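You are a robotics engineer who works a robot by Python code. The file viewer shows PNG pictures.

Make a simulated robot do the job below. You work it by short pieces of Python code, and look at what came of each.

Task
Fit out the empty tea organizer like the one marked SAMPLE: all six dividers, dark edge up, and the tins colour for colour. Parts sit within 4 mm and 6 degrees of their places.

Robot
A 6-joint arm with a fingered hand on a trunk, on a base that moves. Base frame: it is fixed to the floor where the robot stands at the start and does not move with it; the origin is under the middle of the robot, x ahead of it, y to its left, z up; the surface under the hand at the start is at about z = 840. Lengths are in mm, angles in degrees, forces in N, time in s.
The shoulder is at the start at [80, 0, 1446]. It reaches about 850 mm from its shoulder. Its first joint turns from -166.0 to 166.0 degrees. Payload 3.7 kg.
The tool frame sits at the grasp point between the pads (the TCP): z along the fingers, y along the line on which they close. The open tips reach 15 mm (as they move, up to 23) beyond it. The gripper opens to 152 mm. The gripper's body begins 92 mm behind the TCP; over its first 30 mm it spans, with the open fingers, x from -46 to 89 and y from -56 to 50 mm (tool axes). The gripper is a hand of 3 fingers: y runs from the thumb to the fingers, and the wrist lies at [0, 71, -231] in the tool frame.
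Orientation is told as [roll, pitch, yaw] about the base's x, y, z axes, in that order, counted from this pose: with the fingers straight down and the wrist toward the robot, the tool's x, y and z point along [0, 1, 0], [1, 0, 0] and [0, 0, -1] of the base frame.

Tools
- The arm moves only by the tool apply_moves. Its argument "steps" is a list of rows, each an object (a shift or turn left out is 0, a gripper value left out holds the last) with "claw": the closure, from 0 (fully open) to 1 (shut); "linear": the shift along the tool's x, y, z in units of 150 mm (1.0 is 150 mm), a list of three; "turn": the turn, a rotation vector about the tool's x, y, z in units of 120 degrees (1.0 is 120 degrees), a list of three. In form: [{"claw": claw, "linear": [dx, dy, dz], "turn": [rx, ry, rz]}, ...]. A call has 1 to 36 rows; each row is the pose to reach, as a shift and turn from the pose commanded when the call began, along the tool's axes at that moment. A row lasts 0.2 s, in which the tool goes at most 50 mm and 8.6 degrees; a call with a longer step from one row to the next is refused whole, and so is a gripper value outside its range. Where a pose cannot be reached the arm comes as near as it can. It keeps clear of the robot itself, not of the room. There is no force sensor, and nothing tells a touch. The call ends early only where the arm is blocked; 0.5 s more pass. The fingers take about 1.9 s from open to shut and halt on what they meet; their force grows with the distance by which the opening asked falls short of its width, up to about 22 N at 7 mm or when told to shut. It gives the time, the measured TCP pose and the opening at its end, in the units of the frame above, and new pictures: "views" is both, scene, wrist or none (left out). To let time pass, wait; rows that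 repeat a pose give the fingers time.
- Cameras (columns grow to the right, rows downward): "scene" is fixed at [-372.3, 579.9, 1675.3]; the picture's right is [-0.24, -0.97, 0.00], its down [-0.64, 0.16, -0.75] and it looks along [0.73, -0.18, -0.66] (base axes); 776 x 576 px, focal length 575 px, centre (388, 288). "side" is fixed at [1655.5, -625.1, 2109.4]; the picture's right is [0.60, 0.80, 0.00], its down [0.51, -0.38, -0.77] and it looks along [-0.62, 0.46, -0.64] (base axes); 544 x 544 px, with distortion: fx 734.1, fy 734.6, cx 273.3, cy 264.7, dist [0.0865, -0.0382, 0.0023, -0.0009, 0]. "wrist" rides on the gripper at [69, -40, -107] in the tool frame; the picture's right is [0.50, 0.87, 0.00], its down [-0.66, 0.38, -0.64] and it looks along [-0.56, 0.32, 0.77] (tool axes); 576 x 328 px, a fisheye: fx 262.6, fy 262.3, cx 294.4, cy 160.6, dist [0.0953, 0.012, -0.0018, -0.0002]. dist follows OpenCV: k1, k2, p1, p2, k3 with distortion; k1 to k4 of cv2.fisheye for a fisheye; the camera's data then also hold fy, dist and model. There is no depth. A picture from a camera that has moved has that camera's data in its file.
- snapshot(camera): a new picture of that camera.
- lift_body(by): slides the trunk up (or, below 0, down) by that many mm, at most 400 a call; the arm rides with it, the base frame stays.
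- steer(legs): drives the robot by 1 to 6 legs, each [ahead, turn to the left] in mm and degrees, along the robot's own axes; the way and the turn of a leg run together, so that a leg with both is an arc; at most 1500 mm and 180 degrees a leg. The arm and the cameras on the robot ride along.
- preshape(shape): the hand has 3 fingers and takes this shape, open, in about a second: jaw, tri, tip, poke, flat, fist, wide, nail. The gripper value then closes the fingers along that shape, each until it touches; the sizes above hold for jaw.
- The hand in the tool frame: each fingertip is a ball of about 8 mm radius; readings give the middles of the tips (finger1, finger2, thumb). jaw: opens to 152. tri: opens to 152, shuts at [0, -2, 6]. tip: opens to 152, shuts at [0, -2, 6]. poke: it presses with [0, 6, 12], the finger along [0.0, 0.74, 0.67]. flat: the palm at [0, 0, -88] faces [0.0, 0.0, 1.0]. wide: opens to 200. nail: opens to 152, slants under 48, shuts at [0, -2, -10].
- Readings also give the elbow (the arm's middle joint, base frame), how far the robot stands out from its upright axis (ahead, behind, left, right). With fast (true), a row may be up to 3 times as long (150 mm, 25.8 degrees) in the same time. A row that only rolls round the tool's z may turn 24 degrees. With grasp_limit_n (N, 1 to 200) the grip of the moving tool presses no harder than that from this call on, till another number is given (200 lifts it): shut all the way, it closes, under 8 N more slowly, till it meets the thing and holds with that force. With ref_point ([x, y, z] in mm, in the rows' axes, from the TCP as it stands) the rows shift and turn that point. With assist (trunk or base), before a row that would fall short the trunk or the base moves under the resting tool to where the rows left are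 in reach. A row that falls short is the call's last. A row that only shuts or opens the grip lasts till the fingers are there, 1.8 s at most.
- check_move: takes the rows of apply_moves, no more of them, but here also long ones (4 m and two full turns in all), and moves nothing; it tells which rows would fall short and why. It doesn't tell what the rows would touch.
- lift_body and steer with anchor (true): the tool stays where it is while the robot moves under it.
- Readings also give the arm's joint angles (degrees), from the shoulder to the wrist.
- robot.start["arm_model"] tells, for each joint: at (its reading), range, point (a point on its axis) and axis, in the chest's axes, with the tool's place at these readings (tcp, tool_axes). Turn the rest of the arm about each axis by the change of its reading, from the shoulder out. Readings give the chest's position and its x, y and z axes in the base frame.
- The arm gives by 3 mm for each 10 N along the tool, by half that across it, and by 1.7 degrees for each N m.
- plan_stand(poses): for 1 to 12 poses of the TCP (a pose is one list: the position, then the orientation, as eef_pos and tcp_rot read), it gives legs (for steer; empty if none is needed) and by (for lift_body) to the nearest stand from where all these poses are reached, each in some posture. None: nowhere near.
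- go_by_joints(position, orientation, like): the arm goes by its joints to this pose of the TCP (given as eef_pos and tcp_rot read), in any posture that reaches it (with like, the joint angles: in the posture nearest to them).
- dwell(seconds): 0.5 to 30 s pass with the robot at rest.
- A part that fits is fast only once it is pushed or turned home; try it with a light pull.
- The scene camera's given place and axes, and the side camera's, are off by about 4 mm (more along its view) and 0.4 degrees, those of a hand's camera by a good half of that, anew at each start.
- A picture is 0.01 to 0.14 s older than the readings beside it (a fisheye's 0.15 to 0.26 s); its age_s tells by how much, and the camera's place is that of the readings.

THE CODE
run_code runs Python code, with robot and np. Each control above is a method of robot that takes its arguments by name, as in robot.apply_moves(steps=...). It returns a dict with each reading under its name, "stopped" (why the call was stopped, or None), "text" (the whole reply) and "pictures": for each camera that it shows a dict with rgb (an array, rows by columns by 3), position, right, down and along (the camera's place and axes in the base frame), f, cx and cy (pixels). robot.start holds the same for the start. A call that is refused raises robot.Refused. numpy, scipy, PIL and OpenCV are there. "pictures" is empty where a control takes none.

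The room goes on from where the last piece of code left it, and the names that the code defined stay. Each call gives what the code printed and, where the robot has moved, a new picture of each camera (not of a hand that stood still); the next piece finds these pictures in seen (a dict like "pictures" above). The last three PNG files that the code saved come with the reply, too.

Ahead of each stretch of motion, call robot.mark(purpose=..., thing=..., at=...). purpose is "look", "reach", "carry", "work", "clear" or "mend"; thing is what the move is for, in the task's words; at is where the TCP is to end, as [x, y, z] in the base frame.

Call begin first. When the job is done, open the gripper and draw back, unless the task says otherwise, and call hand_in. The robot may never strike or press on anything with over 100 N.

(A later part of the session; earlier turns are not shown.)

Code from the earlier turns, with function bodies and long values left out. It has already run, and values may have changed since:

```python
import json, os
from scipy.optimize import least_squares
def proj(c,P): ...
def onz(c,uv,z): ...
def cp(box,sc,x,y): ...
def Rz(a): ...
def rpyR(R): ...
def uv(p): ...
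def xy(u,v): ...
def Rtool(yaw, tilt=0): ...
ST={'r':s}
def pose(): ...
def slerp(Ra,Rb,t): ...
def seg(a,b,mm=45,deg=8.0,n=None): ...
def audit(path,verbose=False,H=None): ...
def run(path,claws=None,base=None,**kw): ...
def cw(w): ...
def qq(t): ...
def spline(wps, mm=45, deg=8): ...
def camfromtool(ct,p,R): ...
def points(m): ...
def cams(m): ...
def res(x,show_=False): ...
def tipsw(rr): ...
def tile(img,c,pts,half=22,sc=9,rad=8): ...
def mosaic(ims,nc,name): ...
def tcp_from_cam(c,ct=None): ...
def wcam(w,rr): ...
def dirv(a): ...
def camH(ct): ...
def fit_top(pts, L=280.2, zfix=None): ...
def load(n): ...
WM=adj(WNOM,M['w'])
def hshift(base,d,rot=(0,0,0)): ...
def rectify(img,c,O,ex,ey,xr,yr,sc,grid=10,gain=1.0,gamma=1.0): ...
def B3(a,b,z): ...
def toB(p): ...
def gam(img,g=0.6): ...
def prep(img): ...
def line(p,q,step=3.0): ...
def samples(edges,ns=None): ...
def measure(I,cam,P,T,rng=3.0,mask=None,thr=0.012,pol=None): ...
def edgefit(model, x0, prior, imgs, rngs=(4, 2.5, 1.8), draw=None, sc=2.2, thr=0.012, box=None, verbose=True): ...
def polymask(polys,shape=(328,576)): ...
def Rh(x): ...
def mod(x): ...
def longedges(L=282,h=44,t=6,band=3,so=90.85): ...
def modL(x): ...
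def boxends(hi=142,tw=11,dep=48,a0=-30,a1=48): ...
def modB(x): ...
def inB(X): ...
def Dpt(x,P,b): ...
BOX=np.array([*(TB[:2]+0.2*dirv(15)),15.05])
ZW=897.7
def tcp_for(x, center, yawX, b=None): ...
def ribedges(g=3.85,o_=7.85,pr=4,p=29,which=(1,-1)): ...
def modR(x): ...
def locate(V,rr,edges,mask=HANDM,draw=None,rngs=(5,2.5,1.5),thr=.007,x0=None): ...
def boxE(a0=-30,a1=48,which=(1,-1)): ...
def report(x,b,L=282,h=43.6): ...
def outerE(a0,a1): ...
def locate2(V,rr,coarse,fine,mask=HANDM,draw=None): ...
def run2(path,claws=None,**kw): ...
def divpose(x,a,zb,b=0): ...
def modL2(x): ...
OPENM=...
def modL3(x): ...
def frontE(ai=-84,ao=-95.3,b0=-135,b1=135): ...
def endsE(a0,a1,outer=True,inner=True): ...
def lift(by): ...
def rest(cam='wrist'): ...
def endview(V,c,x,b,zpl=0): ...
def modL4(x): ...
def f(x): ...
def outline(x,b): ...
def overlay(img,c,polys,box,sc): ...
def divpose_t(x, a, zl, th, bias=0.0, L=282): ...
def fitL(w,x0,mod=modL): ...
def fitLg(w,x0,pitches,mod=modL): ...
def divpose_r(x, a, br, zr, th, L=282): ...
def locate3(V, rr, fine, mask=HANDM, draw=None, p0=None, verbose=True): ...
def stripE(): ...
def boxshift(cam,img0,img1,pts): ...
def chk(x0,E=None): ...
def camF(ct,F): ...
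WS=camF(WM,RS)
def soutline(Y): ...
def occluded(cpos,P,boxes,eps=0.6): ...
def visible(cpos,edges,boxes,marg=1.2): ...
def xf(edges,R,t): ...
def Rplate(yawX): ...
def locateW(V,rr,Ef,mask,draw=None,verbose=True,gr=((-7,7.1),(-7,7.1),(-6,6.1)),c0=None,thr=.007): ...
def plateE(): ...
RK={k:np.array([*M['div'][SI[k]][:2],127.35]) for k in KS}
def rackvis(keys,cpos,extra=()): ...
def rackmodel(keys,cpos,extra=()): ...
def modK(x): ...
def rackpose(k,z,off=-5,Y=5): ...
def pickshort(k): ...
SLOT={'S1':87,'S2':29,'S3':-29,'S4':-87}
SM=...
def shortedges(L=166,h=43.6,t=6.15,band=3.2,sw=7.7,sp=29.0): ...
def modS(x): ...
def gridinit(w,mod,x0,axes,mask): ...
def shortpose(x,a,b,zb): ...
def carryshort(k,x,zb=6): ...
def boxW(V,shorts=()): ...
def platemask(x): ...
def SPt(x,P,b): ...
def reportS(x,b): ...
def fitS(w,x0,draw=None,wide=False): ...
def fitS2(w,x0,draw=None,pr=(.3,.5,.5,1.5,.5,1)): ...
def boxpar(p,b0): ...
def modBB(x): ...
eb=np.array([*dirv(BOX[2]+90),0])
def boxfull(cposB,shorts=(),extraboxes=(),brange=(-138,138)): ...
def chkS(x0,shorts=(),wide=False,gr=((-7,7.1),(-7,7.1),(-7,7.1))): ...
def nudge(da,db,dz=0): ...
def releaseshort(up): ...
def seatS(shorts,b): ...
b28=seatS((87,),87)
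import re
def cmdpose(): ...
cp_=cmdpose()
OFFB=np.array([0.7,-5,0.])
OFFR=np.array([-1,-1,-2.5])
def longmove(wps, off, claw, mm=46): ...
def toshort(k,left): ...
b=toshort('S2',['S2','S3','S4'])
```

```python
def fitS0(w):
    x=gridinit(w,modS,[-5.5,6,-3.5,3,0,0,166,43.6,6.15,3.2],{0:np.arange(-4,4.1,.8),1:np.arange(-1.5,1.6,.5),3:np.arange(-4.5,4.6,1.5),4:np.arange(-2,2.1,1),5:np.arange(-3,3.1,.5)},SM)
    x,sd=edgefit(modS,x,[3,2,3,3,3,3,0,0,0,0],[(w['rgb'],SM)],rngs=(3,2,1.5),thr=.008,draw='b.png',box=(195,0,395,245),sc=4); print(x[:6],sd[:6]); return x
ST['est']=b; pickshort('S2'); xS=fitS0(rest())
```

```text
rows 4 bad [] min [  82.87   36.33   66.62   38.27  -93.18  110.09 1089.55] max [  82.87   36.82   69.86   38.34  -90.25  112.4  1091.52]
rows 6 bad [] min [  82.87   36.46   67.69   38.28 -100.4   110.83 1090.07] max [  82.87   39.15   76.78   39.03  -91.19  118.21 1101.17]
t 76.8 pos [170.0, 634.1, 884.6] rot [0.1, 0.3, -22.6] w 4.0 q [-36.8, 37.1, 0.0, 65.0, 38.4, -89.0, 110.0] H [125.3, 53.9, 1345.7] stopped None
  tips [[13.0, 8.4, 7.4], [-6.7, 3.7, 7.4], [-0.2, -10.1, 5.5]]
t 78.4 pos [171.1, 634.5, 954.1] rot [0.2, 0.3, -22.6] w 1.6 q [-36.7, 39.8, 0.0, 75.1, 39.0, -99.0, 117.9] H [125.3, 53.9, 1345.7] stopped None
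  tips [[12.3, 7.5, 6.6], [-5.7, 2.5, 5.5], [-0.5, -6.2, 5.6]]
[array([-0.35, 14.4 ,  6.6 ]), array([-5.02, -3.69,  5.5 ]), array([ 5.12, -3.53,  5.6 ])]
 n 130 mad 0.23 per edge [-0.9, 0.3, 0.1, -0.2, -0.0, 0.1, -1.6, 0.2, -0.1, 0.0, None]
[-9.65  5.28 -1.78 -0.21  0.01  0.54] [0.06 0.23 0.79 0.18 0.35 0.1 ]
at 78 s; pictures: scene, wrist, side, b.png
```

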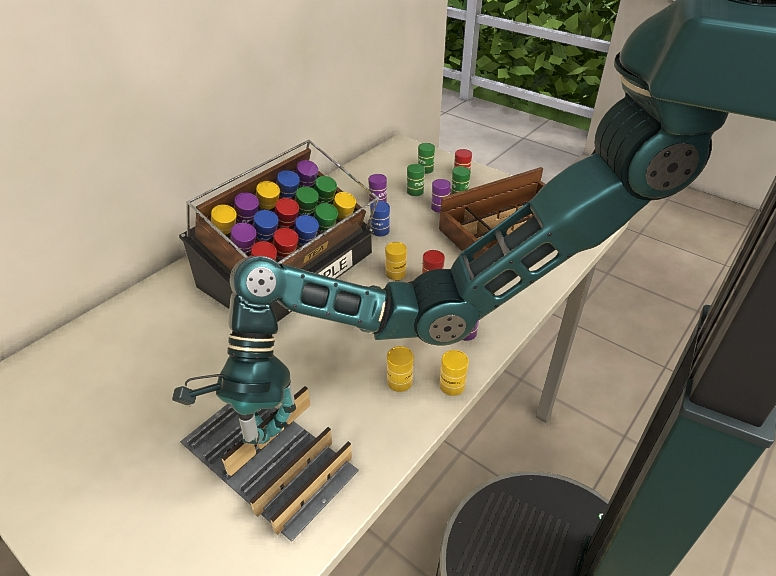

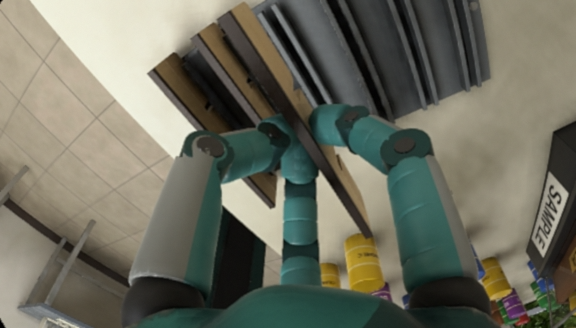

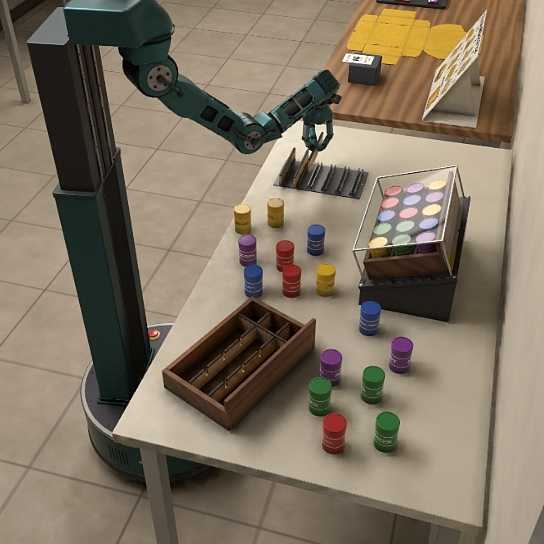

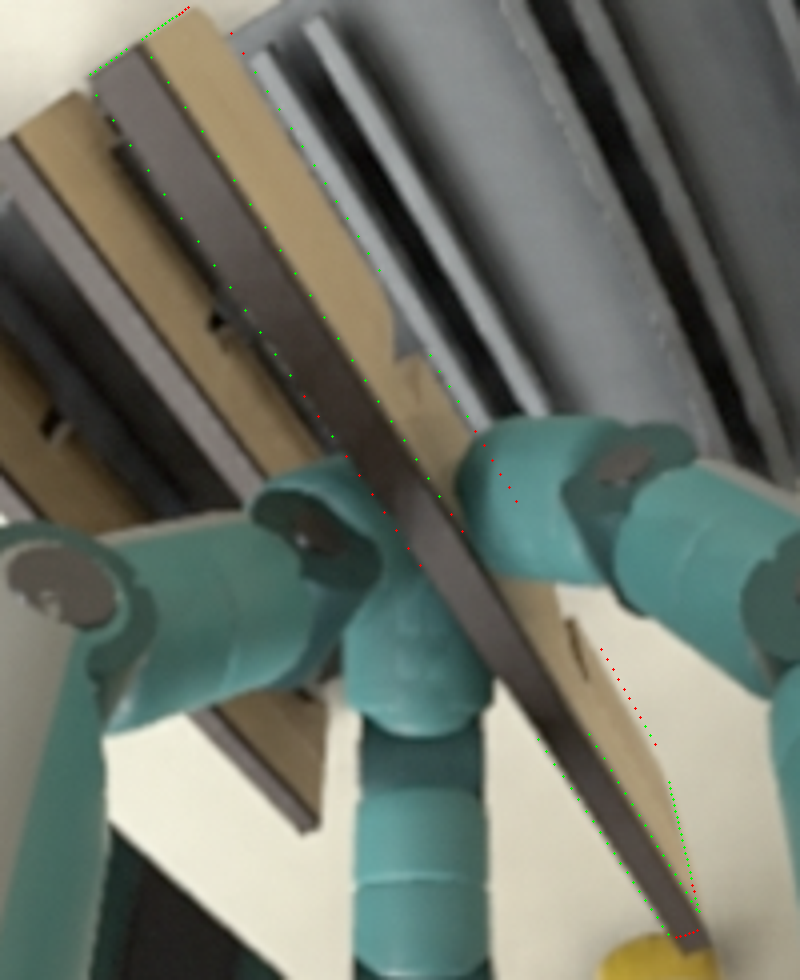

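```python
wS=seen['wrist']; Sc=((195,0),4)
def pickfit(pk,x0):
    def f(x): return np.concatenate([proj(WS,Rh(x[3:6])@np.array(P)+x[:3])[0]-cp(*Sc,*u) for P,u in pk]+[(x-x0[:6])/np.array([5,2,3,5,2,3])*.5])
    o_=least_squares(f,x0[:6]); print(o_.x,np.abs(o_.fun).max()); return np.concatenate([o_.x,x0[6:]])
x=pickfit([((83,-3.07,0),(90,76)),((83,3.07,0),(133,46)),((81.5,3.07,43.6),(200,8)),((-83,-3.07,0),(686,952)),((-83,3.07,0),(708,942)),((-81.5,3.07,43.6),(662,768))],xS)
xS=fitS2(wS,x,'b.png',pr=(1,1,2,2,1,1))
```

```text
[-9.59  6.66 -5.35  2.6   0.16  0.54] 1.3368720868704145
 n 145 mad 0.14 per edge [-0.5, 0.6, 0.1, -0.2, 0.0, 0.0, -0.0, 0.2, -0.1, 0.0, -0.1]
[-9.64  6.43 -5.68  2.14 -0.23  0.51] [0.06 0.12 0.36 0.11 0.24 0.07]
at 78 s; pictures: b.png
```

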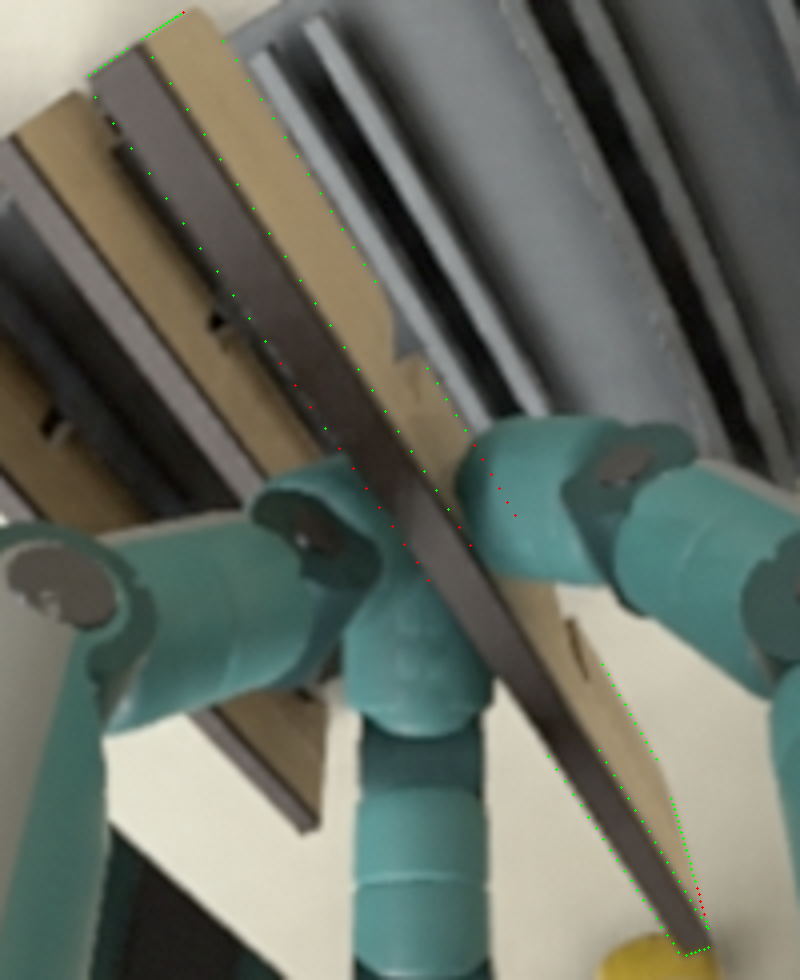

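```python
def carryshort(k,x,zb=8):
    hov=shortpose(x,-1.5,SLOT[k]+1.5,zb); vv=(uv(ST['est'][0])[1]+590)/2
    wps=[([*xy(280,vv),971],Rtool(-42)),([*xy(0,598),972],Rtool(-95)),([*xy(-250,575),970],slerp(Rtool(-126),hov[1],.3)),(hov[0]+[-8,16,12],hov[1]),hov]
    robot.mark(purpose='carry',thing='short divider',at=(hov[0]-[0,0,46]).tolist())
    return longmove(wps,OFFB,1,38)
def chkS(x0,shorts=()):
    w=rest(); ST['w']=w
    x=fitS2(w,x0,'b.png',pr=(.03,.3,.2,1.5,.3,1))
    c,b=locateW(w,ST['r'],boxW(w,shorts),SM|platemask(x),draw='a.png',verbose=False,thr=.006); reportS(x,b)
    print('tcp',toB(b[0]),rpyR(b[1]),'est',toB(ST['est'][0]),rpyR(ST['est'][1])); return x,b
if carryshort('S2',xS): xS2,b=chkS(xS,(87,))
```

```text
rows 22 bad [] min [ -14.41   18.19   82.15   31.33 -107.92  122.42 1032.32] max [  79.7    36.41  119.59   38.93  -93.03  146.15 1091.77]
t 83.4 pos [690.3, 38.6, 942.5] rot [1.9, -0.7, -134.6] w 1.6 q [60.9, 34.8, 0.0, 82.5, 32.3, -93.0, 128.5] H [125.2, 54.0, 1345.7] stopped None
  tips [[12.3, 7.5, 6.6], [-5.7, 2.5, 5.5], [-0.5, -6.2, 5.6]]
 n 145 mad 0.25 per edge [0.6, 0.2, -0.2, 0.1, 0.0, 0.1, 0.2, 0.4, 0.6, 0.3, -0.9]
[-9.59  6.69 -5.61  2.37  0.12  0.66] [0.03 0.07 0.18 0.11 0.17 0.05]
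 cam dev [ 5.52 -3.54 -2.28  0.19  0.28  0.14] sd [0.22 0.14 0.08 0.04 0.05 0.02]
(83, 0, 43.6) [82.48 31.31  7.04]
(-83, 0, 43.6) [-83.51  32.18   5.72]
(83, 0, 0) [82.13 30.77 50.64]
(-83, 0, 0) [-83.86  31.63  49.32]
tcp [  8.72  37.79 941.93] [   1.6    -0.56 -134.7 ] est [  8.1   36.8  943.42] [   1.96   -0.89 -134.56]
at 83 s; pictures: scene, wrist, side, b.png, a.png
```

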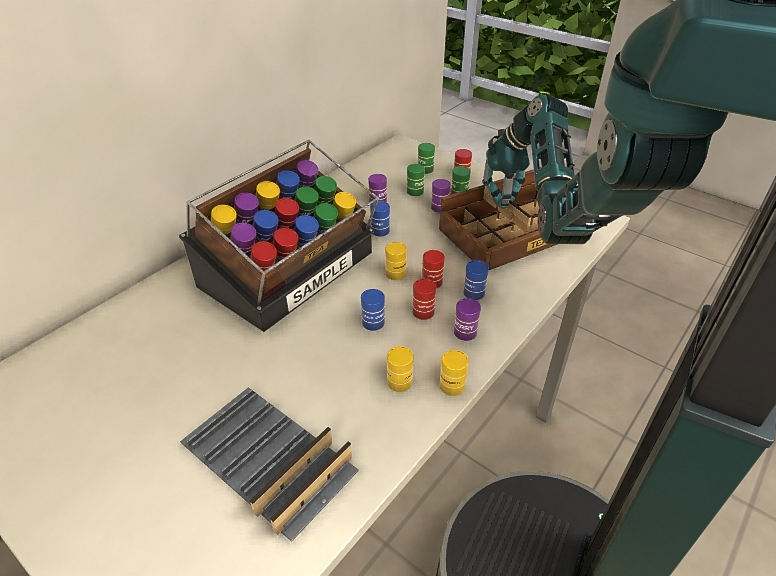

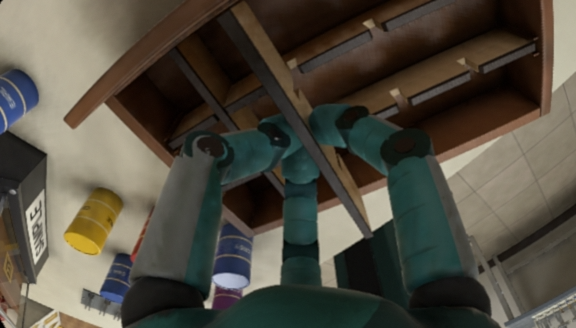

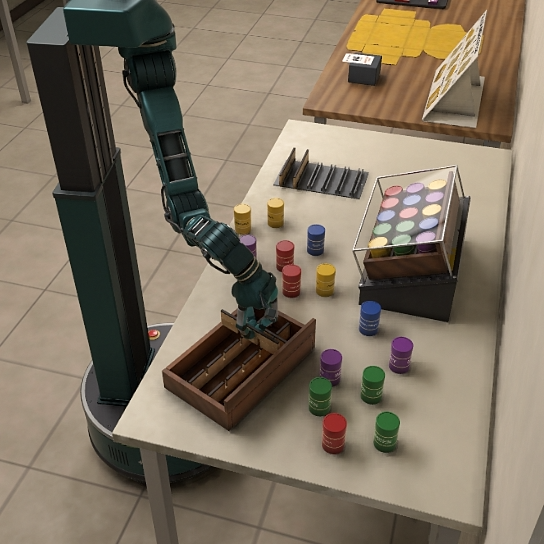

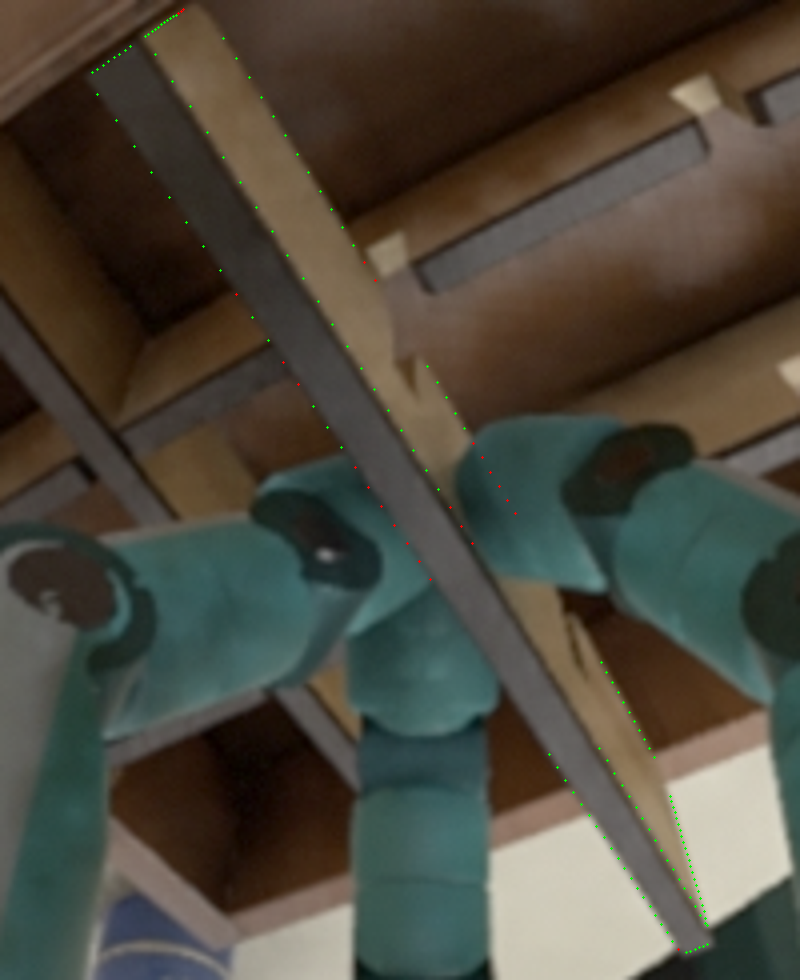

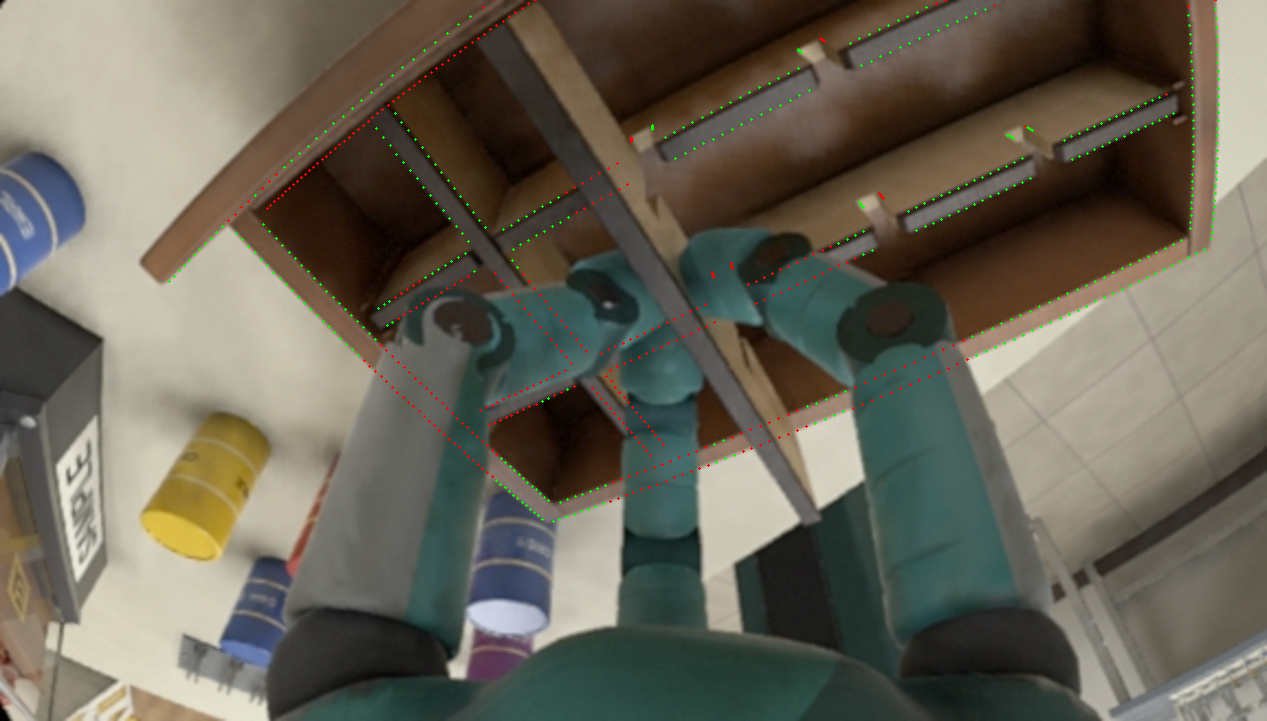

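```python
ST['est']=b
def alignS(k,x,shorts,zb=3):
    t=shortpose(x,0.1,SLOT[k]-.3,zb); path=seg(ST['est'],t,n=2)
    if audit(path):
        run2(path,1); return chkS(x,shorts)
xS3,b=alignS('S2',xS2,(87,))
```

```text
rows 2 bad [] min [ -14.97   35.52   79.97   32.08  -92.45  126.88 1088.21] max [ -14.88   35.66   80.54   32.46  -92.23  127.3  1088.75]
t 84.1 pos [693.4, 35.0, 938.3] rot [2.4, -1.5, -134.1] w 1.6 q [60.8, 35.2, 0.0, 81.2, 31.7, -92.5, 127.4] H [125.6, 53.8, 1345.7] stopped None
  tips [[12.3, 7.5, 6.6], [-5.7, 2.5, 5.5], [-0.5, -6.2, 5.6]]
 n 146 mad 0.16 per edge [0.7, 0.1, -0.2, 0.0, -0.0, -0.1, 0.2, 0.1, 0.2, 0.2, -1.4]
[-9.58  6.66 -5.45  2.36  0.4   0.72] [0.03 0.06 0.19 0.1  0.17 0.05]
 cam dev [ 3.85  0.35 -3.18  0.03  0.46  0.11] sd [0.21 0.13 0.08 0.04 0.04 0.02]
(83, 0, 43.6) [83.63 30.44  5.57]
(-83, 0, 43.6) [-82.36  30.25   4.08]
(83, 0, 0) [83.24 30.48 49.17]
(-83, 0, 0) [-82.75  30.29  47.68]
tcp [  9.74  36.94 940.41] [   2.14   -1.14 -134.3 ] est [  9.61  35.26 938.4 ] [   1.98   -1.31 -134.41]
at 84 s; pictures: scene, wrist, side, b.png, a.png
```

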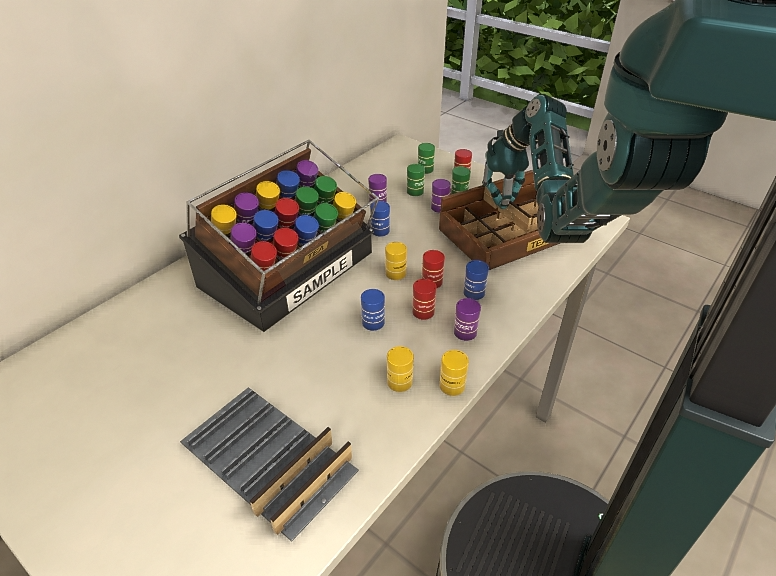

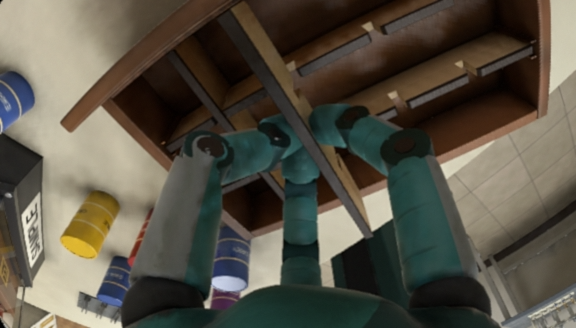

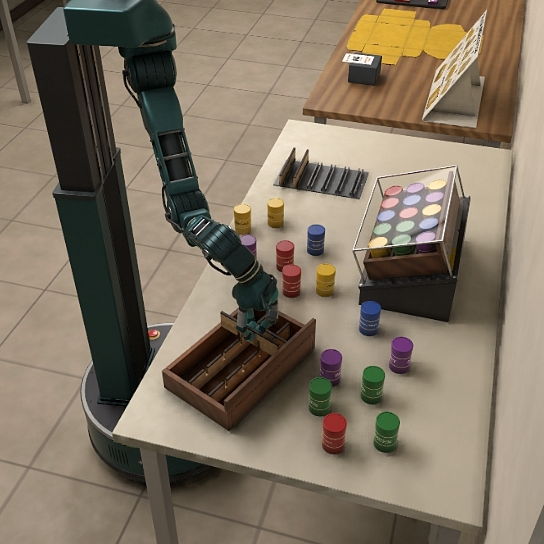

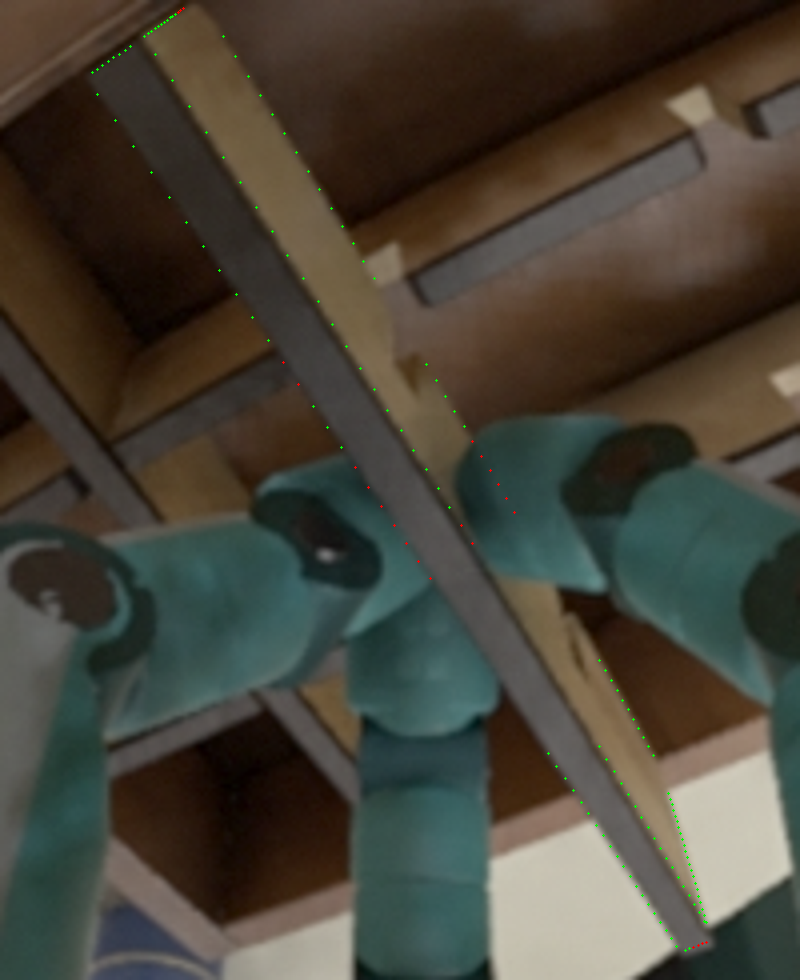

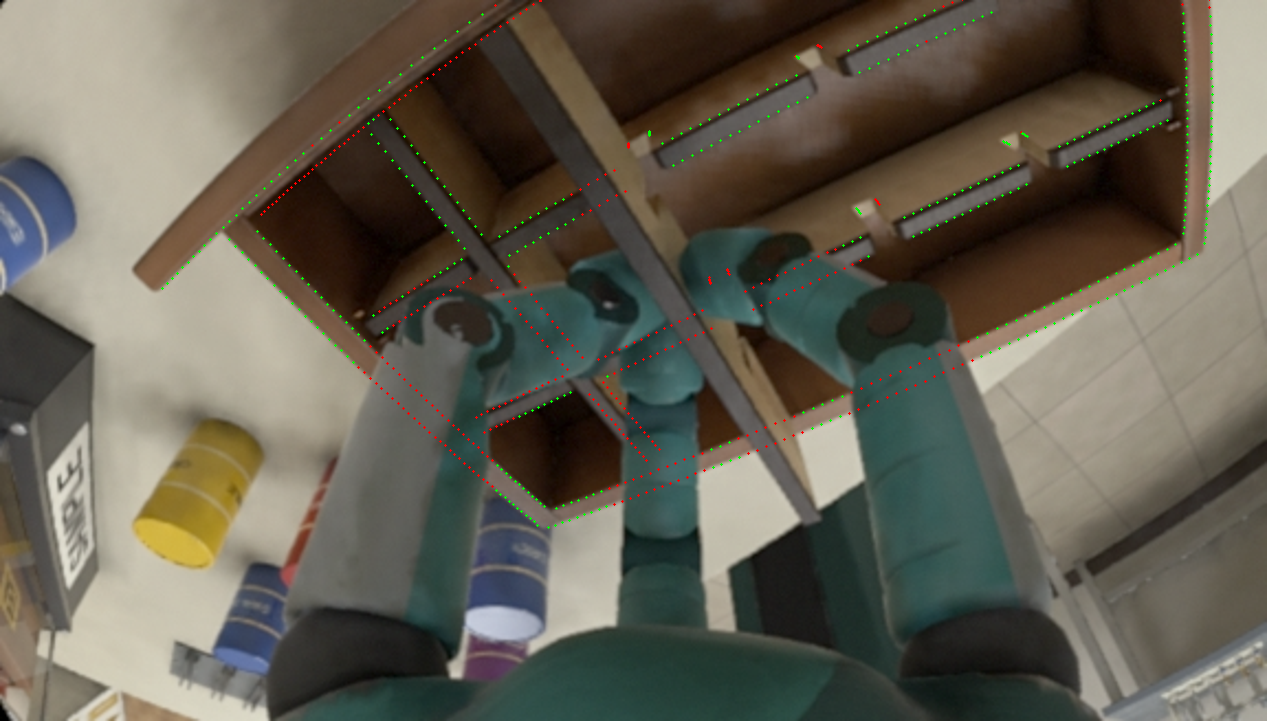

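```python
def localgaps(w,c,x,b,b0):
    mask=SM|platemask(x); I=prep(w['rgb']); out={}
    for nm,a,z,br,rng in (('back',84.3,0,(b0+5,b0+50),3),('Lb near',29.3+3.07,-7.3,(b0-50,b0-8),2),('Lb far',29.3-3.07,-4.1,(b0-50,b0-8),2),('Lf near',-28.75+3.07,-7.3,(b0-110,b0-8),2),('Lf far',-28.75-3.07,-4.1,(b0-110,b0-8),2),('front',-83.5,0,(b0-45,b0+45),2)):
        P,T,_=samples([line(B3(a,br[0],ZW+z),B3(a,br[1],ZW+z),1.5)]); q,n,ok=measure(I,c,P,T,rng,mask,.006)
        A=np.array([toB(onz(c,u,ZW+z)) for u in q[ok]]); out[nm]=round(float(np.median(A[:,0])),2) if len(A)>2 else None
    e=[toB(SPt(x,P,b))[0] for P in [(83,0,43.6),(-83,0,43.6)]]
    print(out,'plate ends',np.round(e,2),'centre',round(np.mean(e),2))
    g=lambda *k: np.mean([out[i] for i in k]) if all(out[i] is not None for i in k) else np.nan
    print(' wall mid',g('back','front'),'Lb-29',g('Lb near','Lb far')-29,'Lf+29',g('Lf near','Lf far')+29)
cS=camfromtool(WM,*b); localgaps(ST['w'],cS,xS3,b,29)
ims=[rectify(ST['w']['rgb'],cS,B3(a+3.07,0,ZW),-eb,[0,0,-1],(-40,100),(-5,35),8,gamma=.5) for a in (-28.75,29.3)]
mosaic(ims,1,'b.png')
```

```text
{'back': 84.56, 'Lb near': 32.13, 'Lb far': 26.47, 'Lf near': -25.26, 'Lf far': -31.55, 'front': -83.67} plate ends [ 83.63 -82.36] centre 0.64
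 wall mid 0.4450000000000003 Lb-29 0.3000000000000007 Lf+29 0.5949999999999989
at 84 s; pictures: b.png
```

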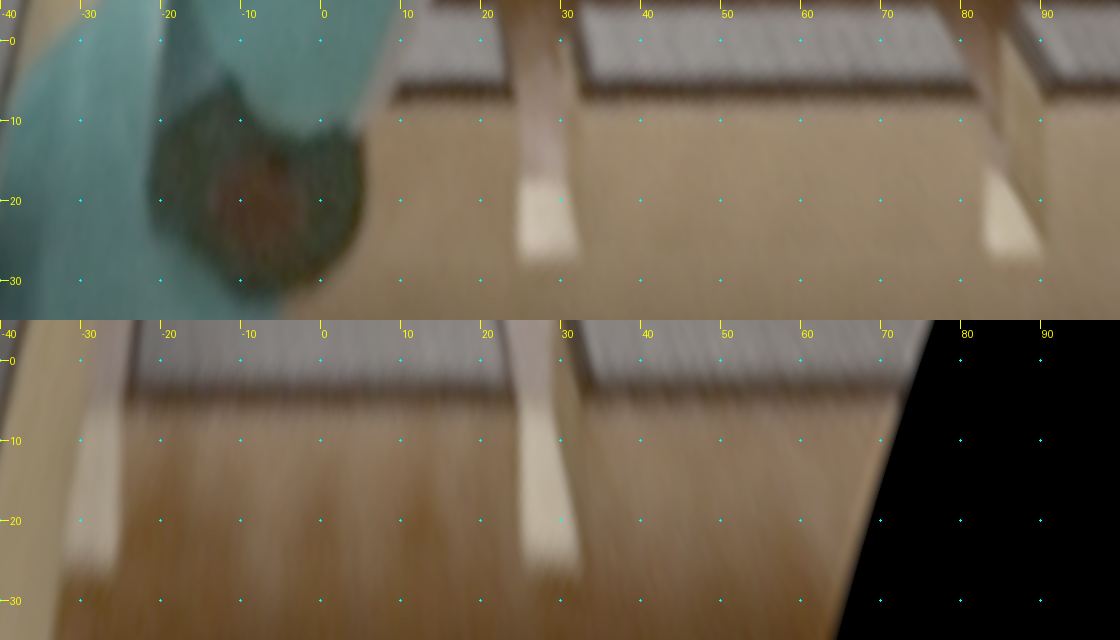

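```python
def platemoved(w0,w1,x):
    # shift of the plate's two top ends in the hand picture
    pts=proj(WS,np.array([(83,0,0),(-83,0,0)])@Rh(x[3:6]).T+x[:3]); out=[]
    P=np.array([(X,Y,0) for X in np.arange(-80,81,2) for Y in (3.07,)])@Rh(x[3:6]).T+x[:3]; P[:,2]+=3.2; T=np.tile([1.,0,0],(len(P),1))
    q0,n,ok0=measure(prep(w0['rgb']),WS,P,T,2.5,SM,.01); q1,_,ok1=measure(prep(w1['rgb']),WS,P,T,4,SM,.01); ok=ok0&ok1; d=((q1-q0)*n).sum(1)
    near=ok&(P[:,0]>35); far=ok&(P[:,0]<-45); res=(np.median(d[near]),np.median(d[far]),near.sum(),far.sum()); print('band shift px near, far',res); return res
def insertS(k,x,b,zend):
    w0=ST['w']; zb=np.mean([SPt(x,P,b)[2] for P in [(83,0,43.6),(-83,0,43.6)]])-ZW; ST['est']=b
    d1=round(zb+14); lift(-d1); w=rest(); m=platemoved(w0,w,x)
    if max(abs(m[0]),abs(m[1]))>1.0 or min(m[2:])<8: return False
    lift(-round(zb-d1-zend)); w=rest(); m=platemoved(w0,w,x)
    return max(abs(m[0]),abs(m[1]))<1.5
print(insertS('S2',xS3,b,-37))
```

```text
t 85.0 pos [693.7, 34.5, 920.7] rot [2.3, -1.4, -134.2] w 1.6 q [60.8, 35.3, 0.0, 81.1, 31.7, -92.5, 127.4] H [125.7, 54.2, 1325.7] stopped None
  tips [[12.3, 7.5, 6.6], [-5.7, 2.5, 5.5], [-0.5, -6.2, 5.6]]
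band shift px near, far (np.float64(-0.04304909675007379), np.float64(0.15017750867139826), np.int64(18), np.int64(23))
t 85.9 pos [694.2, 34.9, 896.7] rot [2.3, -1.4, -134.2] w 1.6 q [60.9, 35.3, 0.0, 81.1, 31.7, -92.6, 127.4] H [125.2, 53.7, 1303.5] stopped None
  tips [[12.3, 7.5, 6.6], [-5.7, 2.5, 5.5], [-0.5, -6.2, 5.6]]
band shift px near, far (np.float64(0.13689223647274734), np.float64(0.2623923839824657), np.int64(18), np.int64(21))
True
at 86 s; pictures: scene, wrist, side
```

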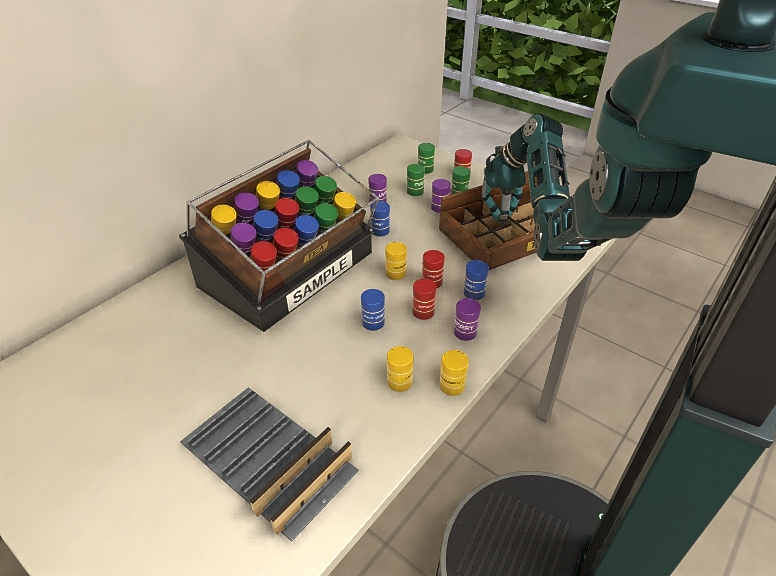

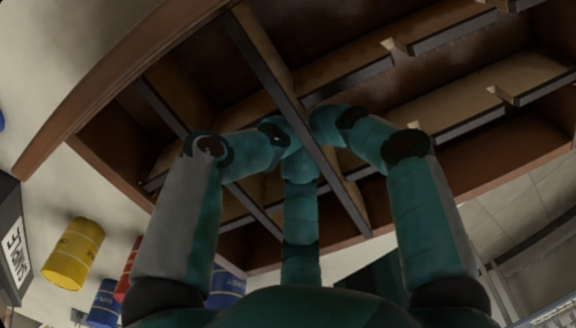

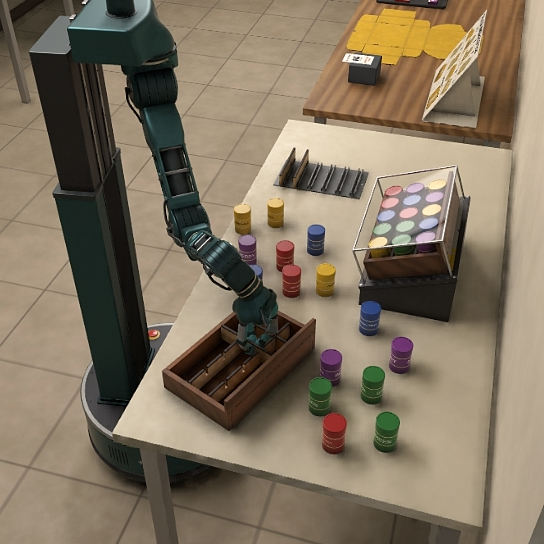

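```python
def boxfull(cposB,shorts=(),extraboxes=(),brange=(-138,138)):
    I3=np.eye(3); Bx=[(I3,np.array([0,s_*147.65,-28]),(95,5.65,28)) for s_ in (1,-1)]
    Bx+=[(I3,np.array([-88.9,0,-28]),(5.3,153,28)),(I3,np.array([90,0,-28]),(5.5,153,28)),(I3,np.array([92,0,18.1]),(3.7,153.3,18.1))]
    E=[]
    for s_ in (1,-1): E+=[line((-80,s_*142,0),(80,s_*142,0)),line((-90,s_*153.3,0),(84,s_*153.3,0))]
    E+=[line((-83.6,-138,0),(-83.6,138,0),4),line((-94.2,-150,0),(-94.2,150,0),4),line((84.5,-136,0),(84.5,136,0),2)]
    zl=-4.1
    for a in (-28.5,29.3):
        Bx.append((I3,np.array([a,0,zl-21.8]),(3.07,141,21.8))); sg=1 if cposB[0]>a else -1
        for b0,b1 in ((-137,-95),(-79,-37),(-21,21),(37,79),(95,137)):
            E+=[line((a-sg*3.0,b0,zl),(a-sg*3.0,b1,zl)),line((a+sg*3.0,b0,zl-3.2),(a+sg*3.0,b1,zl-3.2))]
        for b in (87,29,-29,-87):
            if b not in shorts:
                for s_ in (1,-1): E.append(line((a+sg*3.07,b+s_*3.75,-25),(a+sg*3.07,b+s_*3.75,-21),1))
    for b in shorts:
        Bx.append((I3,np.array([0,b,zl-21.8]),(83,3.07,21.8))); sg=1 if cposB[1]>b else -1
        E+=[line((-22,b-sg*3.07,zl),(22,b-sg*3.07,zl)),line((-22,b+sg*3.07,zl-3.2),(22,b+sg*3.07,zl-3.2))]
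    return visible(cposB,E,Bx+list(extraboxes))
def releaseshort(up):
    p,R=ST['est']; robot.mark(purpose='clear',thing='short divider',at=(p+[0,0,up+7]).tolist())
    run2([(p+[0,0,1],R),(p+[0,0,4],R),(p+[0,0,7],R)],cw(20)); lift(up)
def seatS(shorts):
    w=rest(); c,bb_=locateW(w,ST['r'],boxW(w,shorts),OPENM,verbose=False,thr=.006)
    pl=[([B3(a,b+s_*3.07,ZW-4.1) for a,s_ in ((-83,1),(83,1),(83,-1),(-83,-1),(-83,1))],(0,255,0)) for b in shorts]
    overlay(w['rgb'],c,pl,(60,0,500,250),2.8).save('c.png'); return bb_
releaseshort(48); seatS((87,29))
```

```text
t 87.1 pos [693.8, 33.4, 904.3] rot [2.3, -1.4, -134.2] w 19.7 q [60.9, 35.7, 0.0, 82.0, 31.7, -93.6, 128.0] H [125.3, 53.0, 1302.5] stopped None
  tips [[17.7, 10.4, 6.0], [-13.5, 9.0, 5.3], [0.1, -13.2, 3.3]]
t 88.2 pos [692.7, 34.3, 950.8] rot [2.2, -1.6, -134.1] w 21.1 q [60.9, 35.6, 0.0, 81.9, 31.7, -93.6, 128.0] H [124.1, 52.5, 1350.3] stopped None
  tips [[16.2, 9.0, 5.5], [-16.3, 9.6, 6.0], [-0.3, -19.3, 6.2]]
 cam dev [ 4.07 -0.66 -2.31 -0.1   0.29  0.23] sd [0.18 0.17 0.07 0.05 0.04 0.02]
at 88 s; pictures: scene, wrist, side, c.png
```

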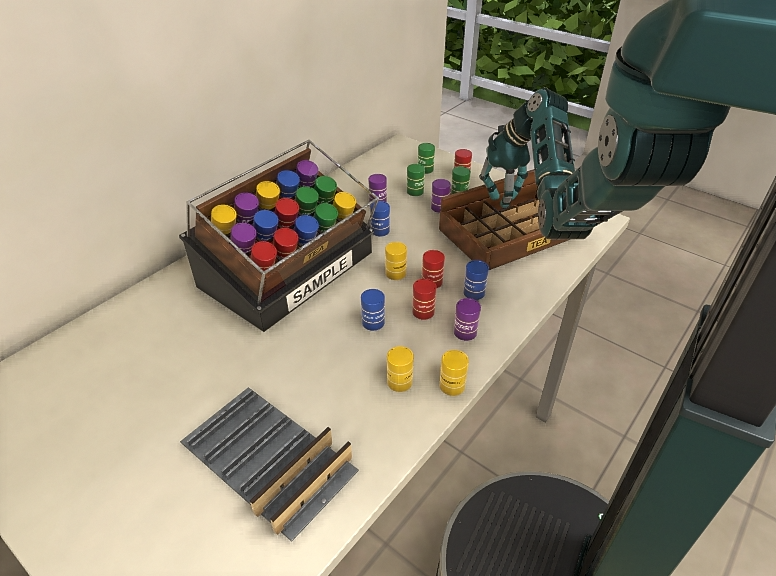

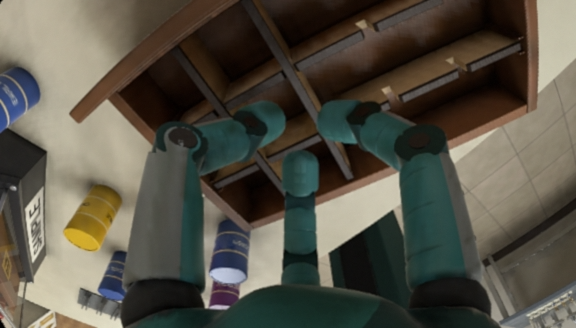

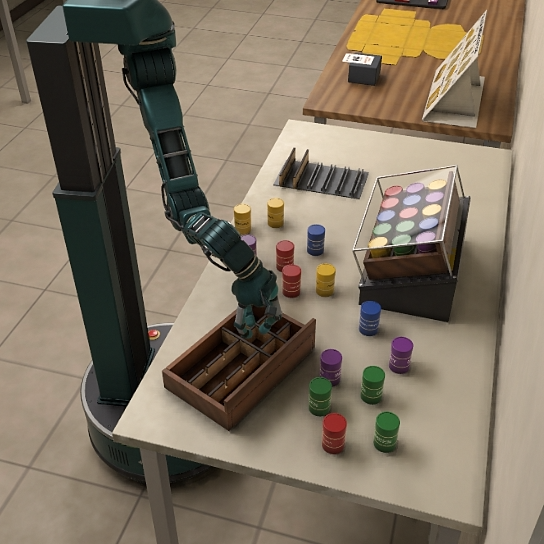

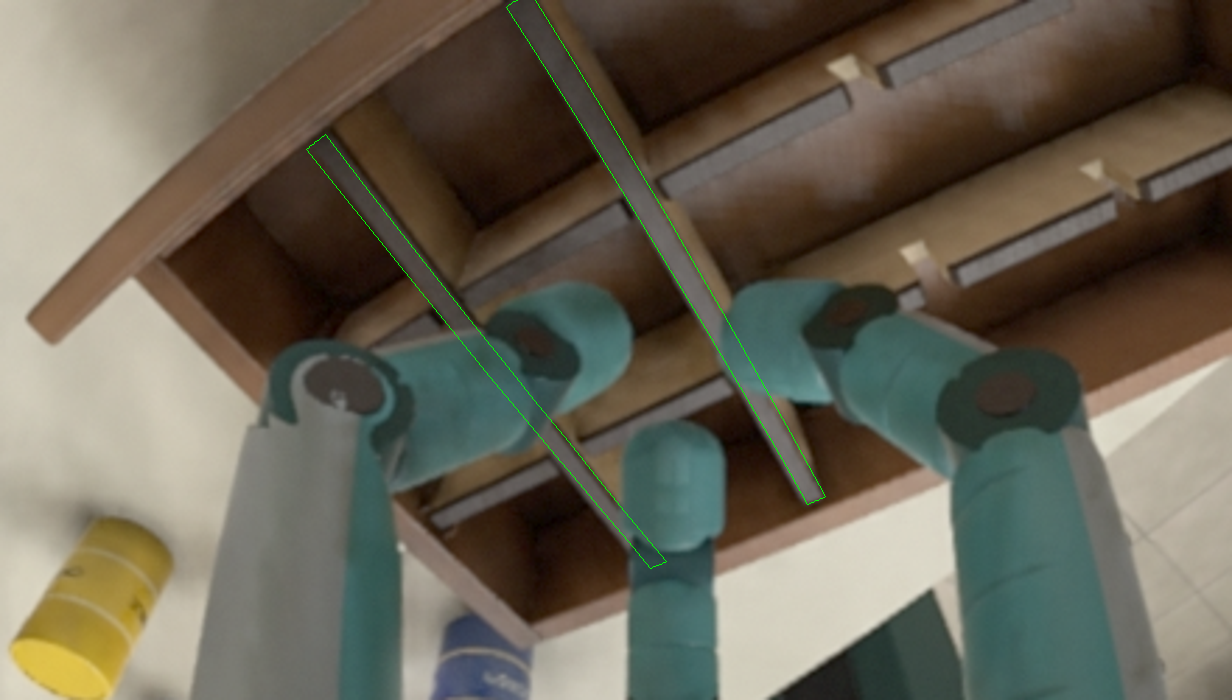

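```python
OFFR=np.array([1,-2,-1.])
def rackpose(k,z,off=-4,Y=5):
    x,y,a=RK[k]; return (np.array([*(np.array([x,y])-Y*dirv(a-90)-off*dirv(a)),z]),Rtool(a-150))
b=toshort('S3',['S3','S4'])
```

```text
rows 19 bad [] min [ -10.66   16.84   79.89   31.85 -105.85  118.64 1033.71] max [  86.83   32.14  118.04   37.48  -95.11  144.42 1079.87]
t 92.6 pos [138.6, 608.7, 914.5] rot [0.0, 0.0, -22.7] w 24.3 q [-40.3, 32.6, 0.0, 78.9, 37.4, -94.6, 118.4] H [124.1, 52.1, 1350.3] stopped None
  tips [[16.7, 10.2, 7.2], [-17.2, 10.7, 6.3], [-1.0, -21.1, 5.7]]
 cam dev [-2.29  0.43  2.05  0.1  -0.57  0.11] sd [0.28 0.4  0.16 0.12 0.09 0.07]
[138.77 606.67 912.47] [  0.13  -0.35 -22.19] [140.59 602.15 914.  ]
at 93 s; pictures: scene, wrist, side, a.png
```

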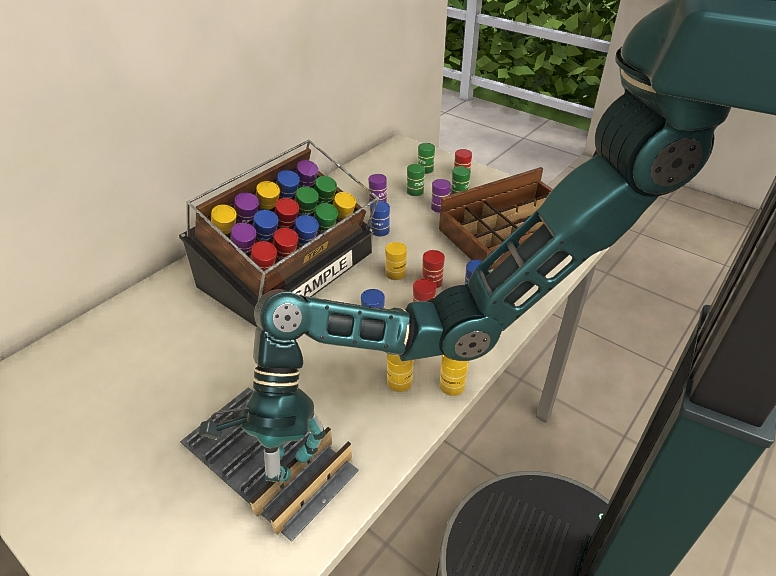

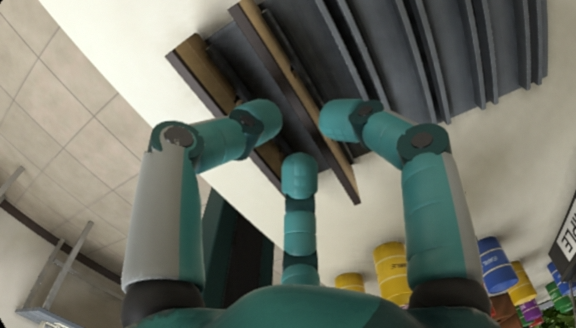

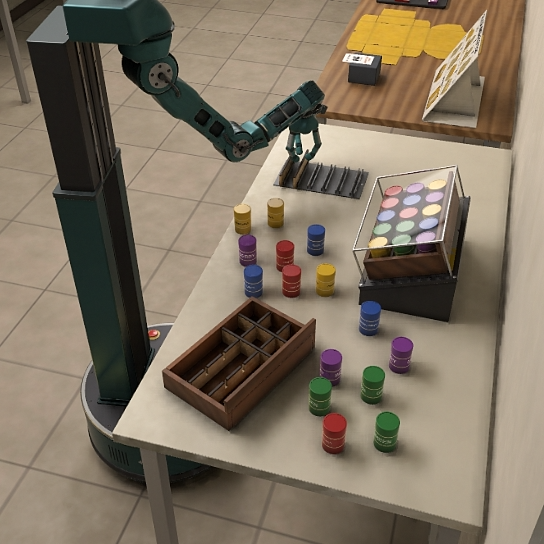

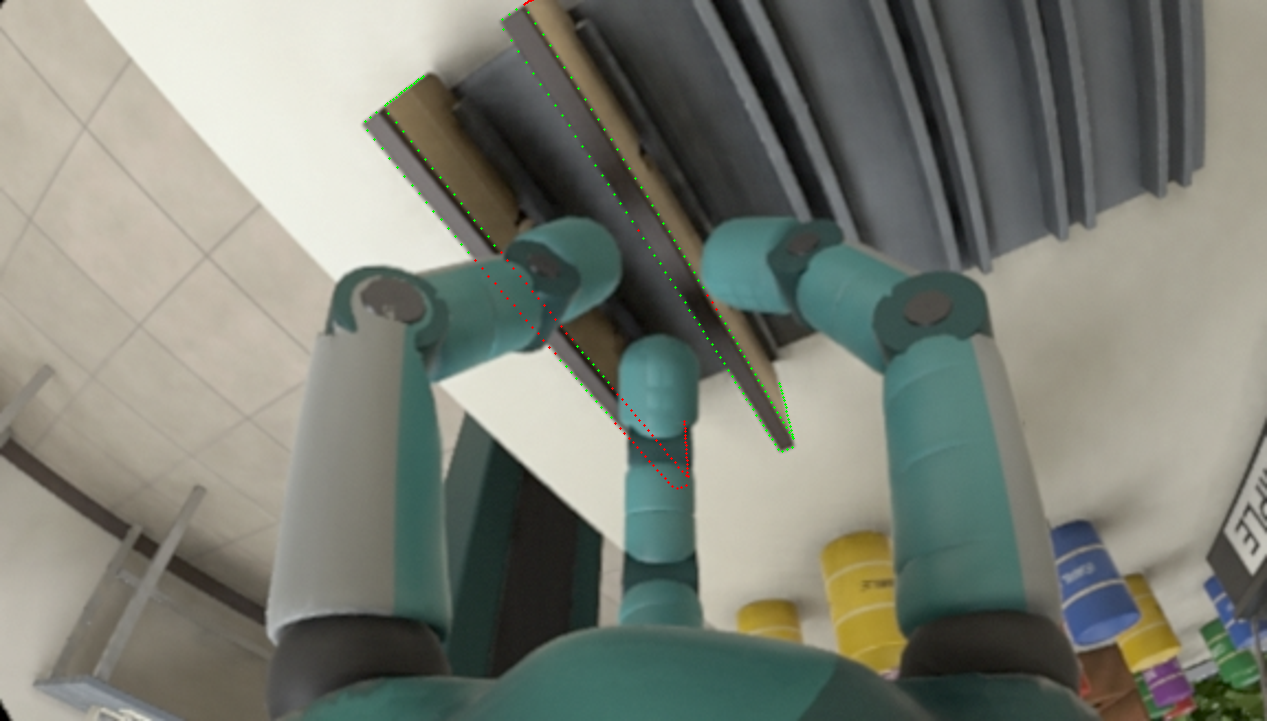

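```python
def fitS0(w):
    # the two top ends first, then all edges
    best=None
    for r0 in (1.5,3):
      for z0 in (-3,-5):
        x=gridinit(w,modS,[-6,6.4,z0,r0,0,0,166,43.6,6.15,3.2],{0:np.arange(-5,5.1,.5),1:np.arange(-1,1.1,.4),4:np.arange(-1,1.1,.5),5:np.arange(-2,2.1,.4)},SM)
        x,sd=edgefit(modS,x,[1,1,2,1,1,1,0,0,0,0],[(w['rgb'],SM)],rngs=(2,1.5,1.2),thr=.008,verbose=False)
        cam,ed=modS(x)[0]; P,T,idx=samples(ed); q,n,ok=measure(prep(w['rgb']),cam,P,T,1.5,SM,.008); e=np.abs(((proj(cam,P)-q)*n).sum(1))
        sc=np.mean([np.mean((ok&(e<.6))[idx==i]) for i in range(idx.max()+1)])
        if best is None or sc>best[0]: best=(sc,x)
    print('score',best[0]); return fitS2(w,best[1],'b.png',pr=(1,1,2,2,1,1))
ST['est']=b; pickshort('S3'); xS=fitS0(rest())
```

```text
rows 4 bad [] min [  86.69   30.69   75.52   37.34  -93.5   115.   1074.63] max [  86.69   31.33   78.56   37.42  -90.57  117.24 1076.94]
rows 6 bad [] min [  86.69   30.87   76.52   37.36 -100.87  115.72 1075.28] max [  86.69   34.     85.22   38.15  -91.5   122.99 1086.88]
t 95.0 pos [142.0, 600.9, 886.7] rot [-0.1, 0.3, -23.0] w 3.3 q [-39.9, 30.1, 0.0, 77.2, 37.6, -91.3, 116.0] H [125.1, 54.6, 1349.9] stopped None
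  tips [[12.8, 7.7, 7.0], [-6.4, 4.0, 6.0], [-0.7, -9.1, 5.9]]
t 96.6 pos [141.6, 598.9, 956.7] rot [0.0, 0.3, -23.0] w 2.6 q [-39.9, 33.3, 0.0, 87.2, 38.5, -101.5, 124.0] H [125.1, 54.3, 1349.9] stopped None
  tips [[11.4, 6.8, 6.0], [-5.5, 2.8, 5.0], [-0.3, -6.6, 5.4]]
[array([-0.19, 13.27,  6.  ]), array([-5.17, -3.36,  5.  ]), array([ 5.57, -3.56,  5.4 ])]
score 0.6660823366356964
 n 132 mad 0.15 per edge [0.1, 0.6, -0.1, -0.1, 0.0, 0.3, -0.1, None, None, 0.1, -0.2]
[-3.41  5.8  -0.64  1.51 -0.41  0.11] [0.91 0.2  0.64 0.13 0.41 0.11]
at 97 s; pictures: scene, wrist, side, b.png
```

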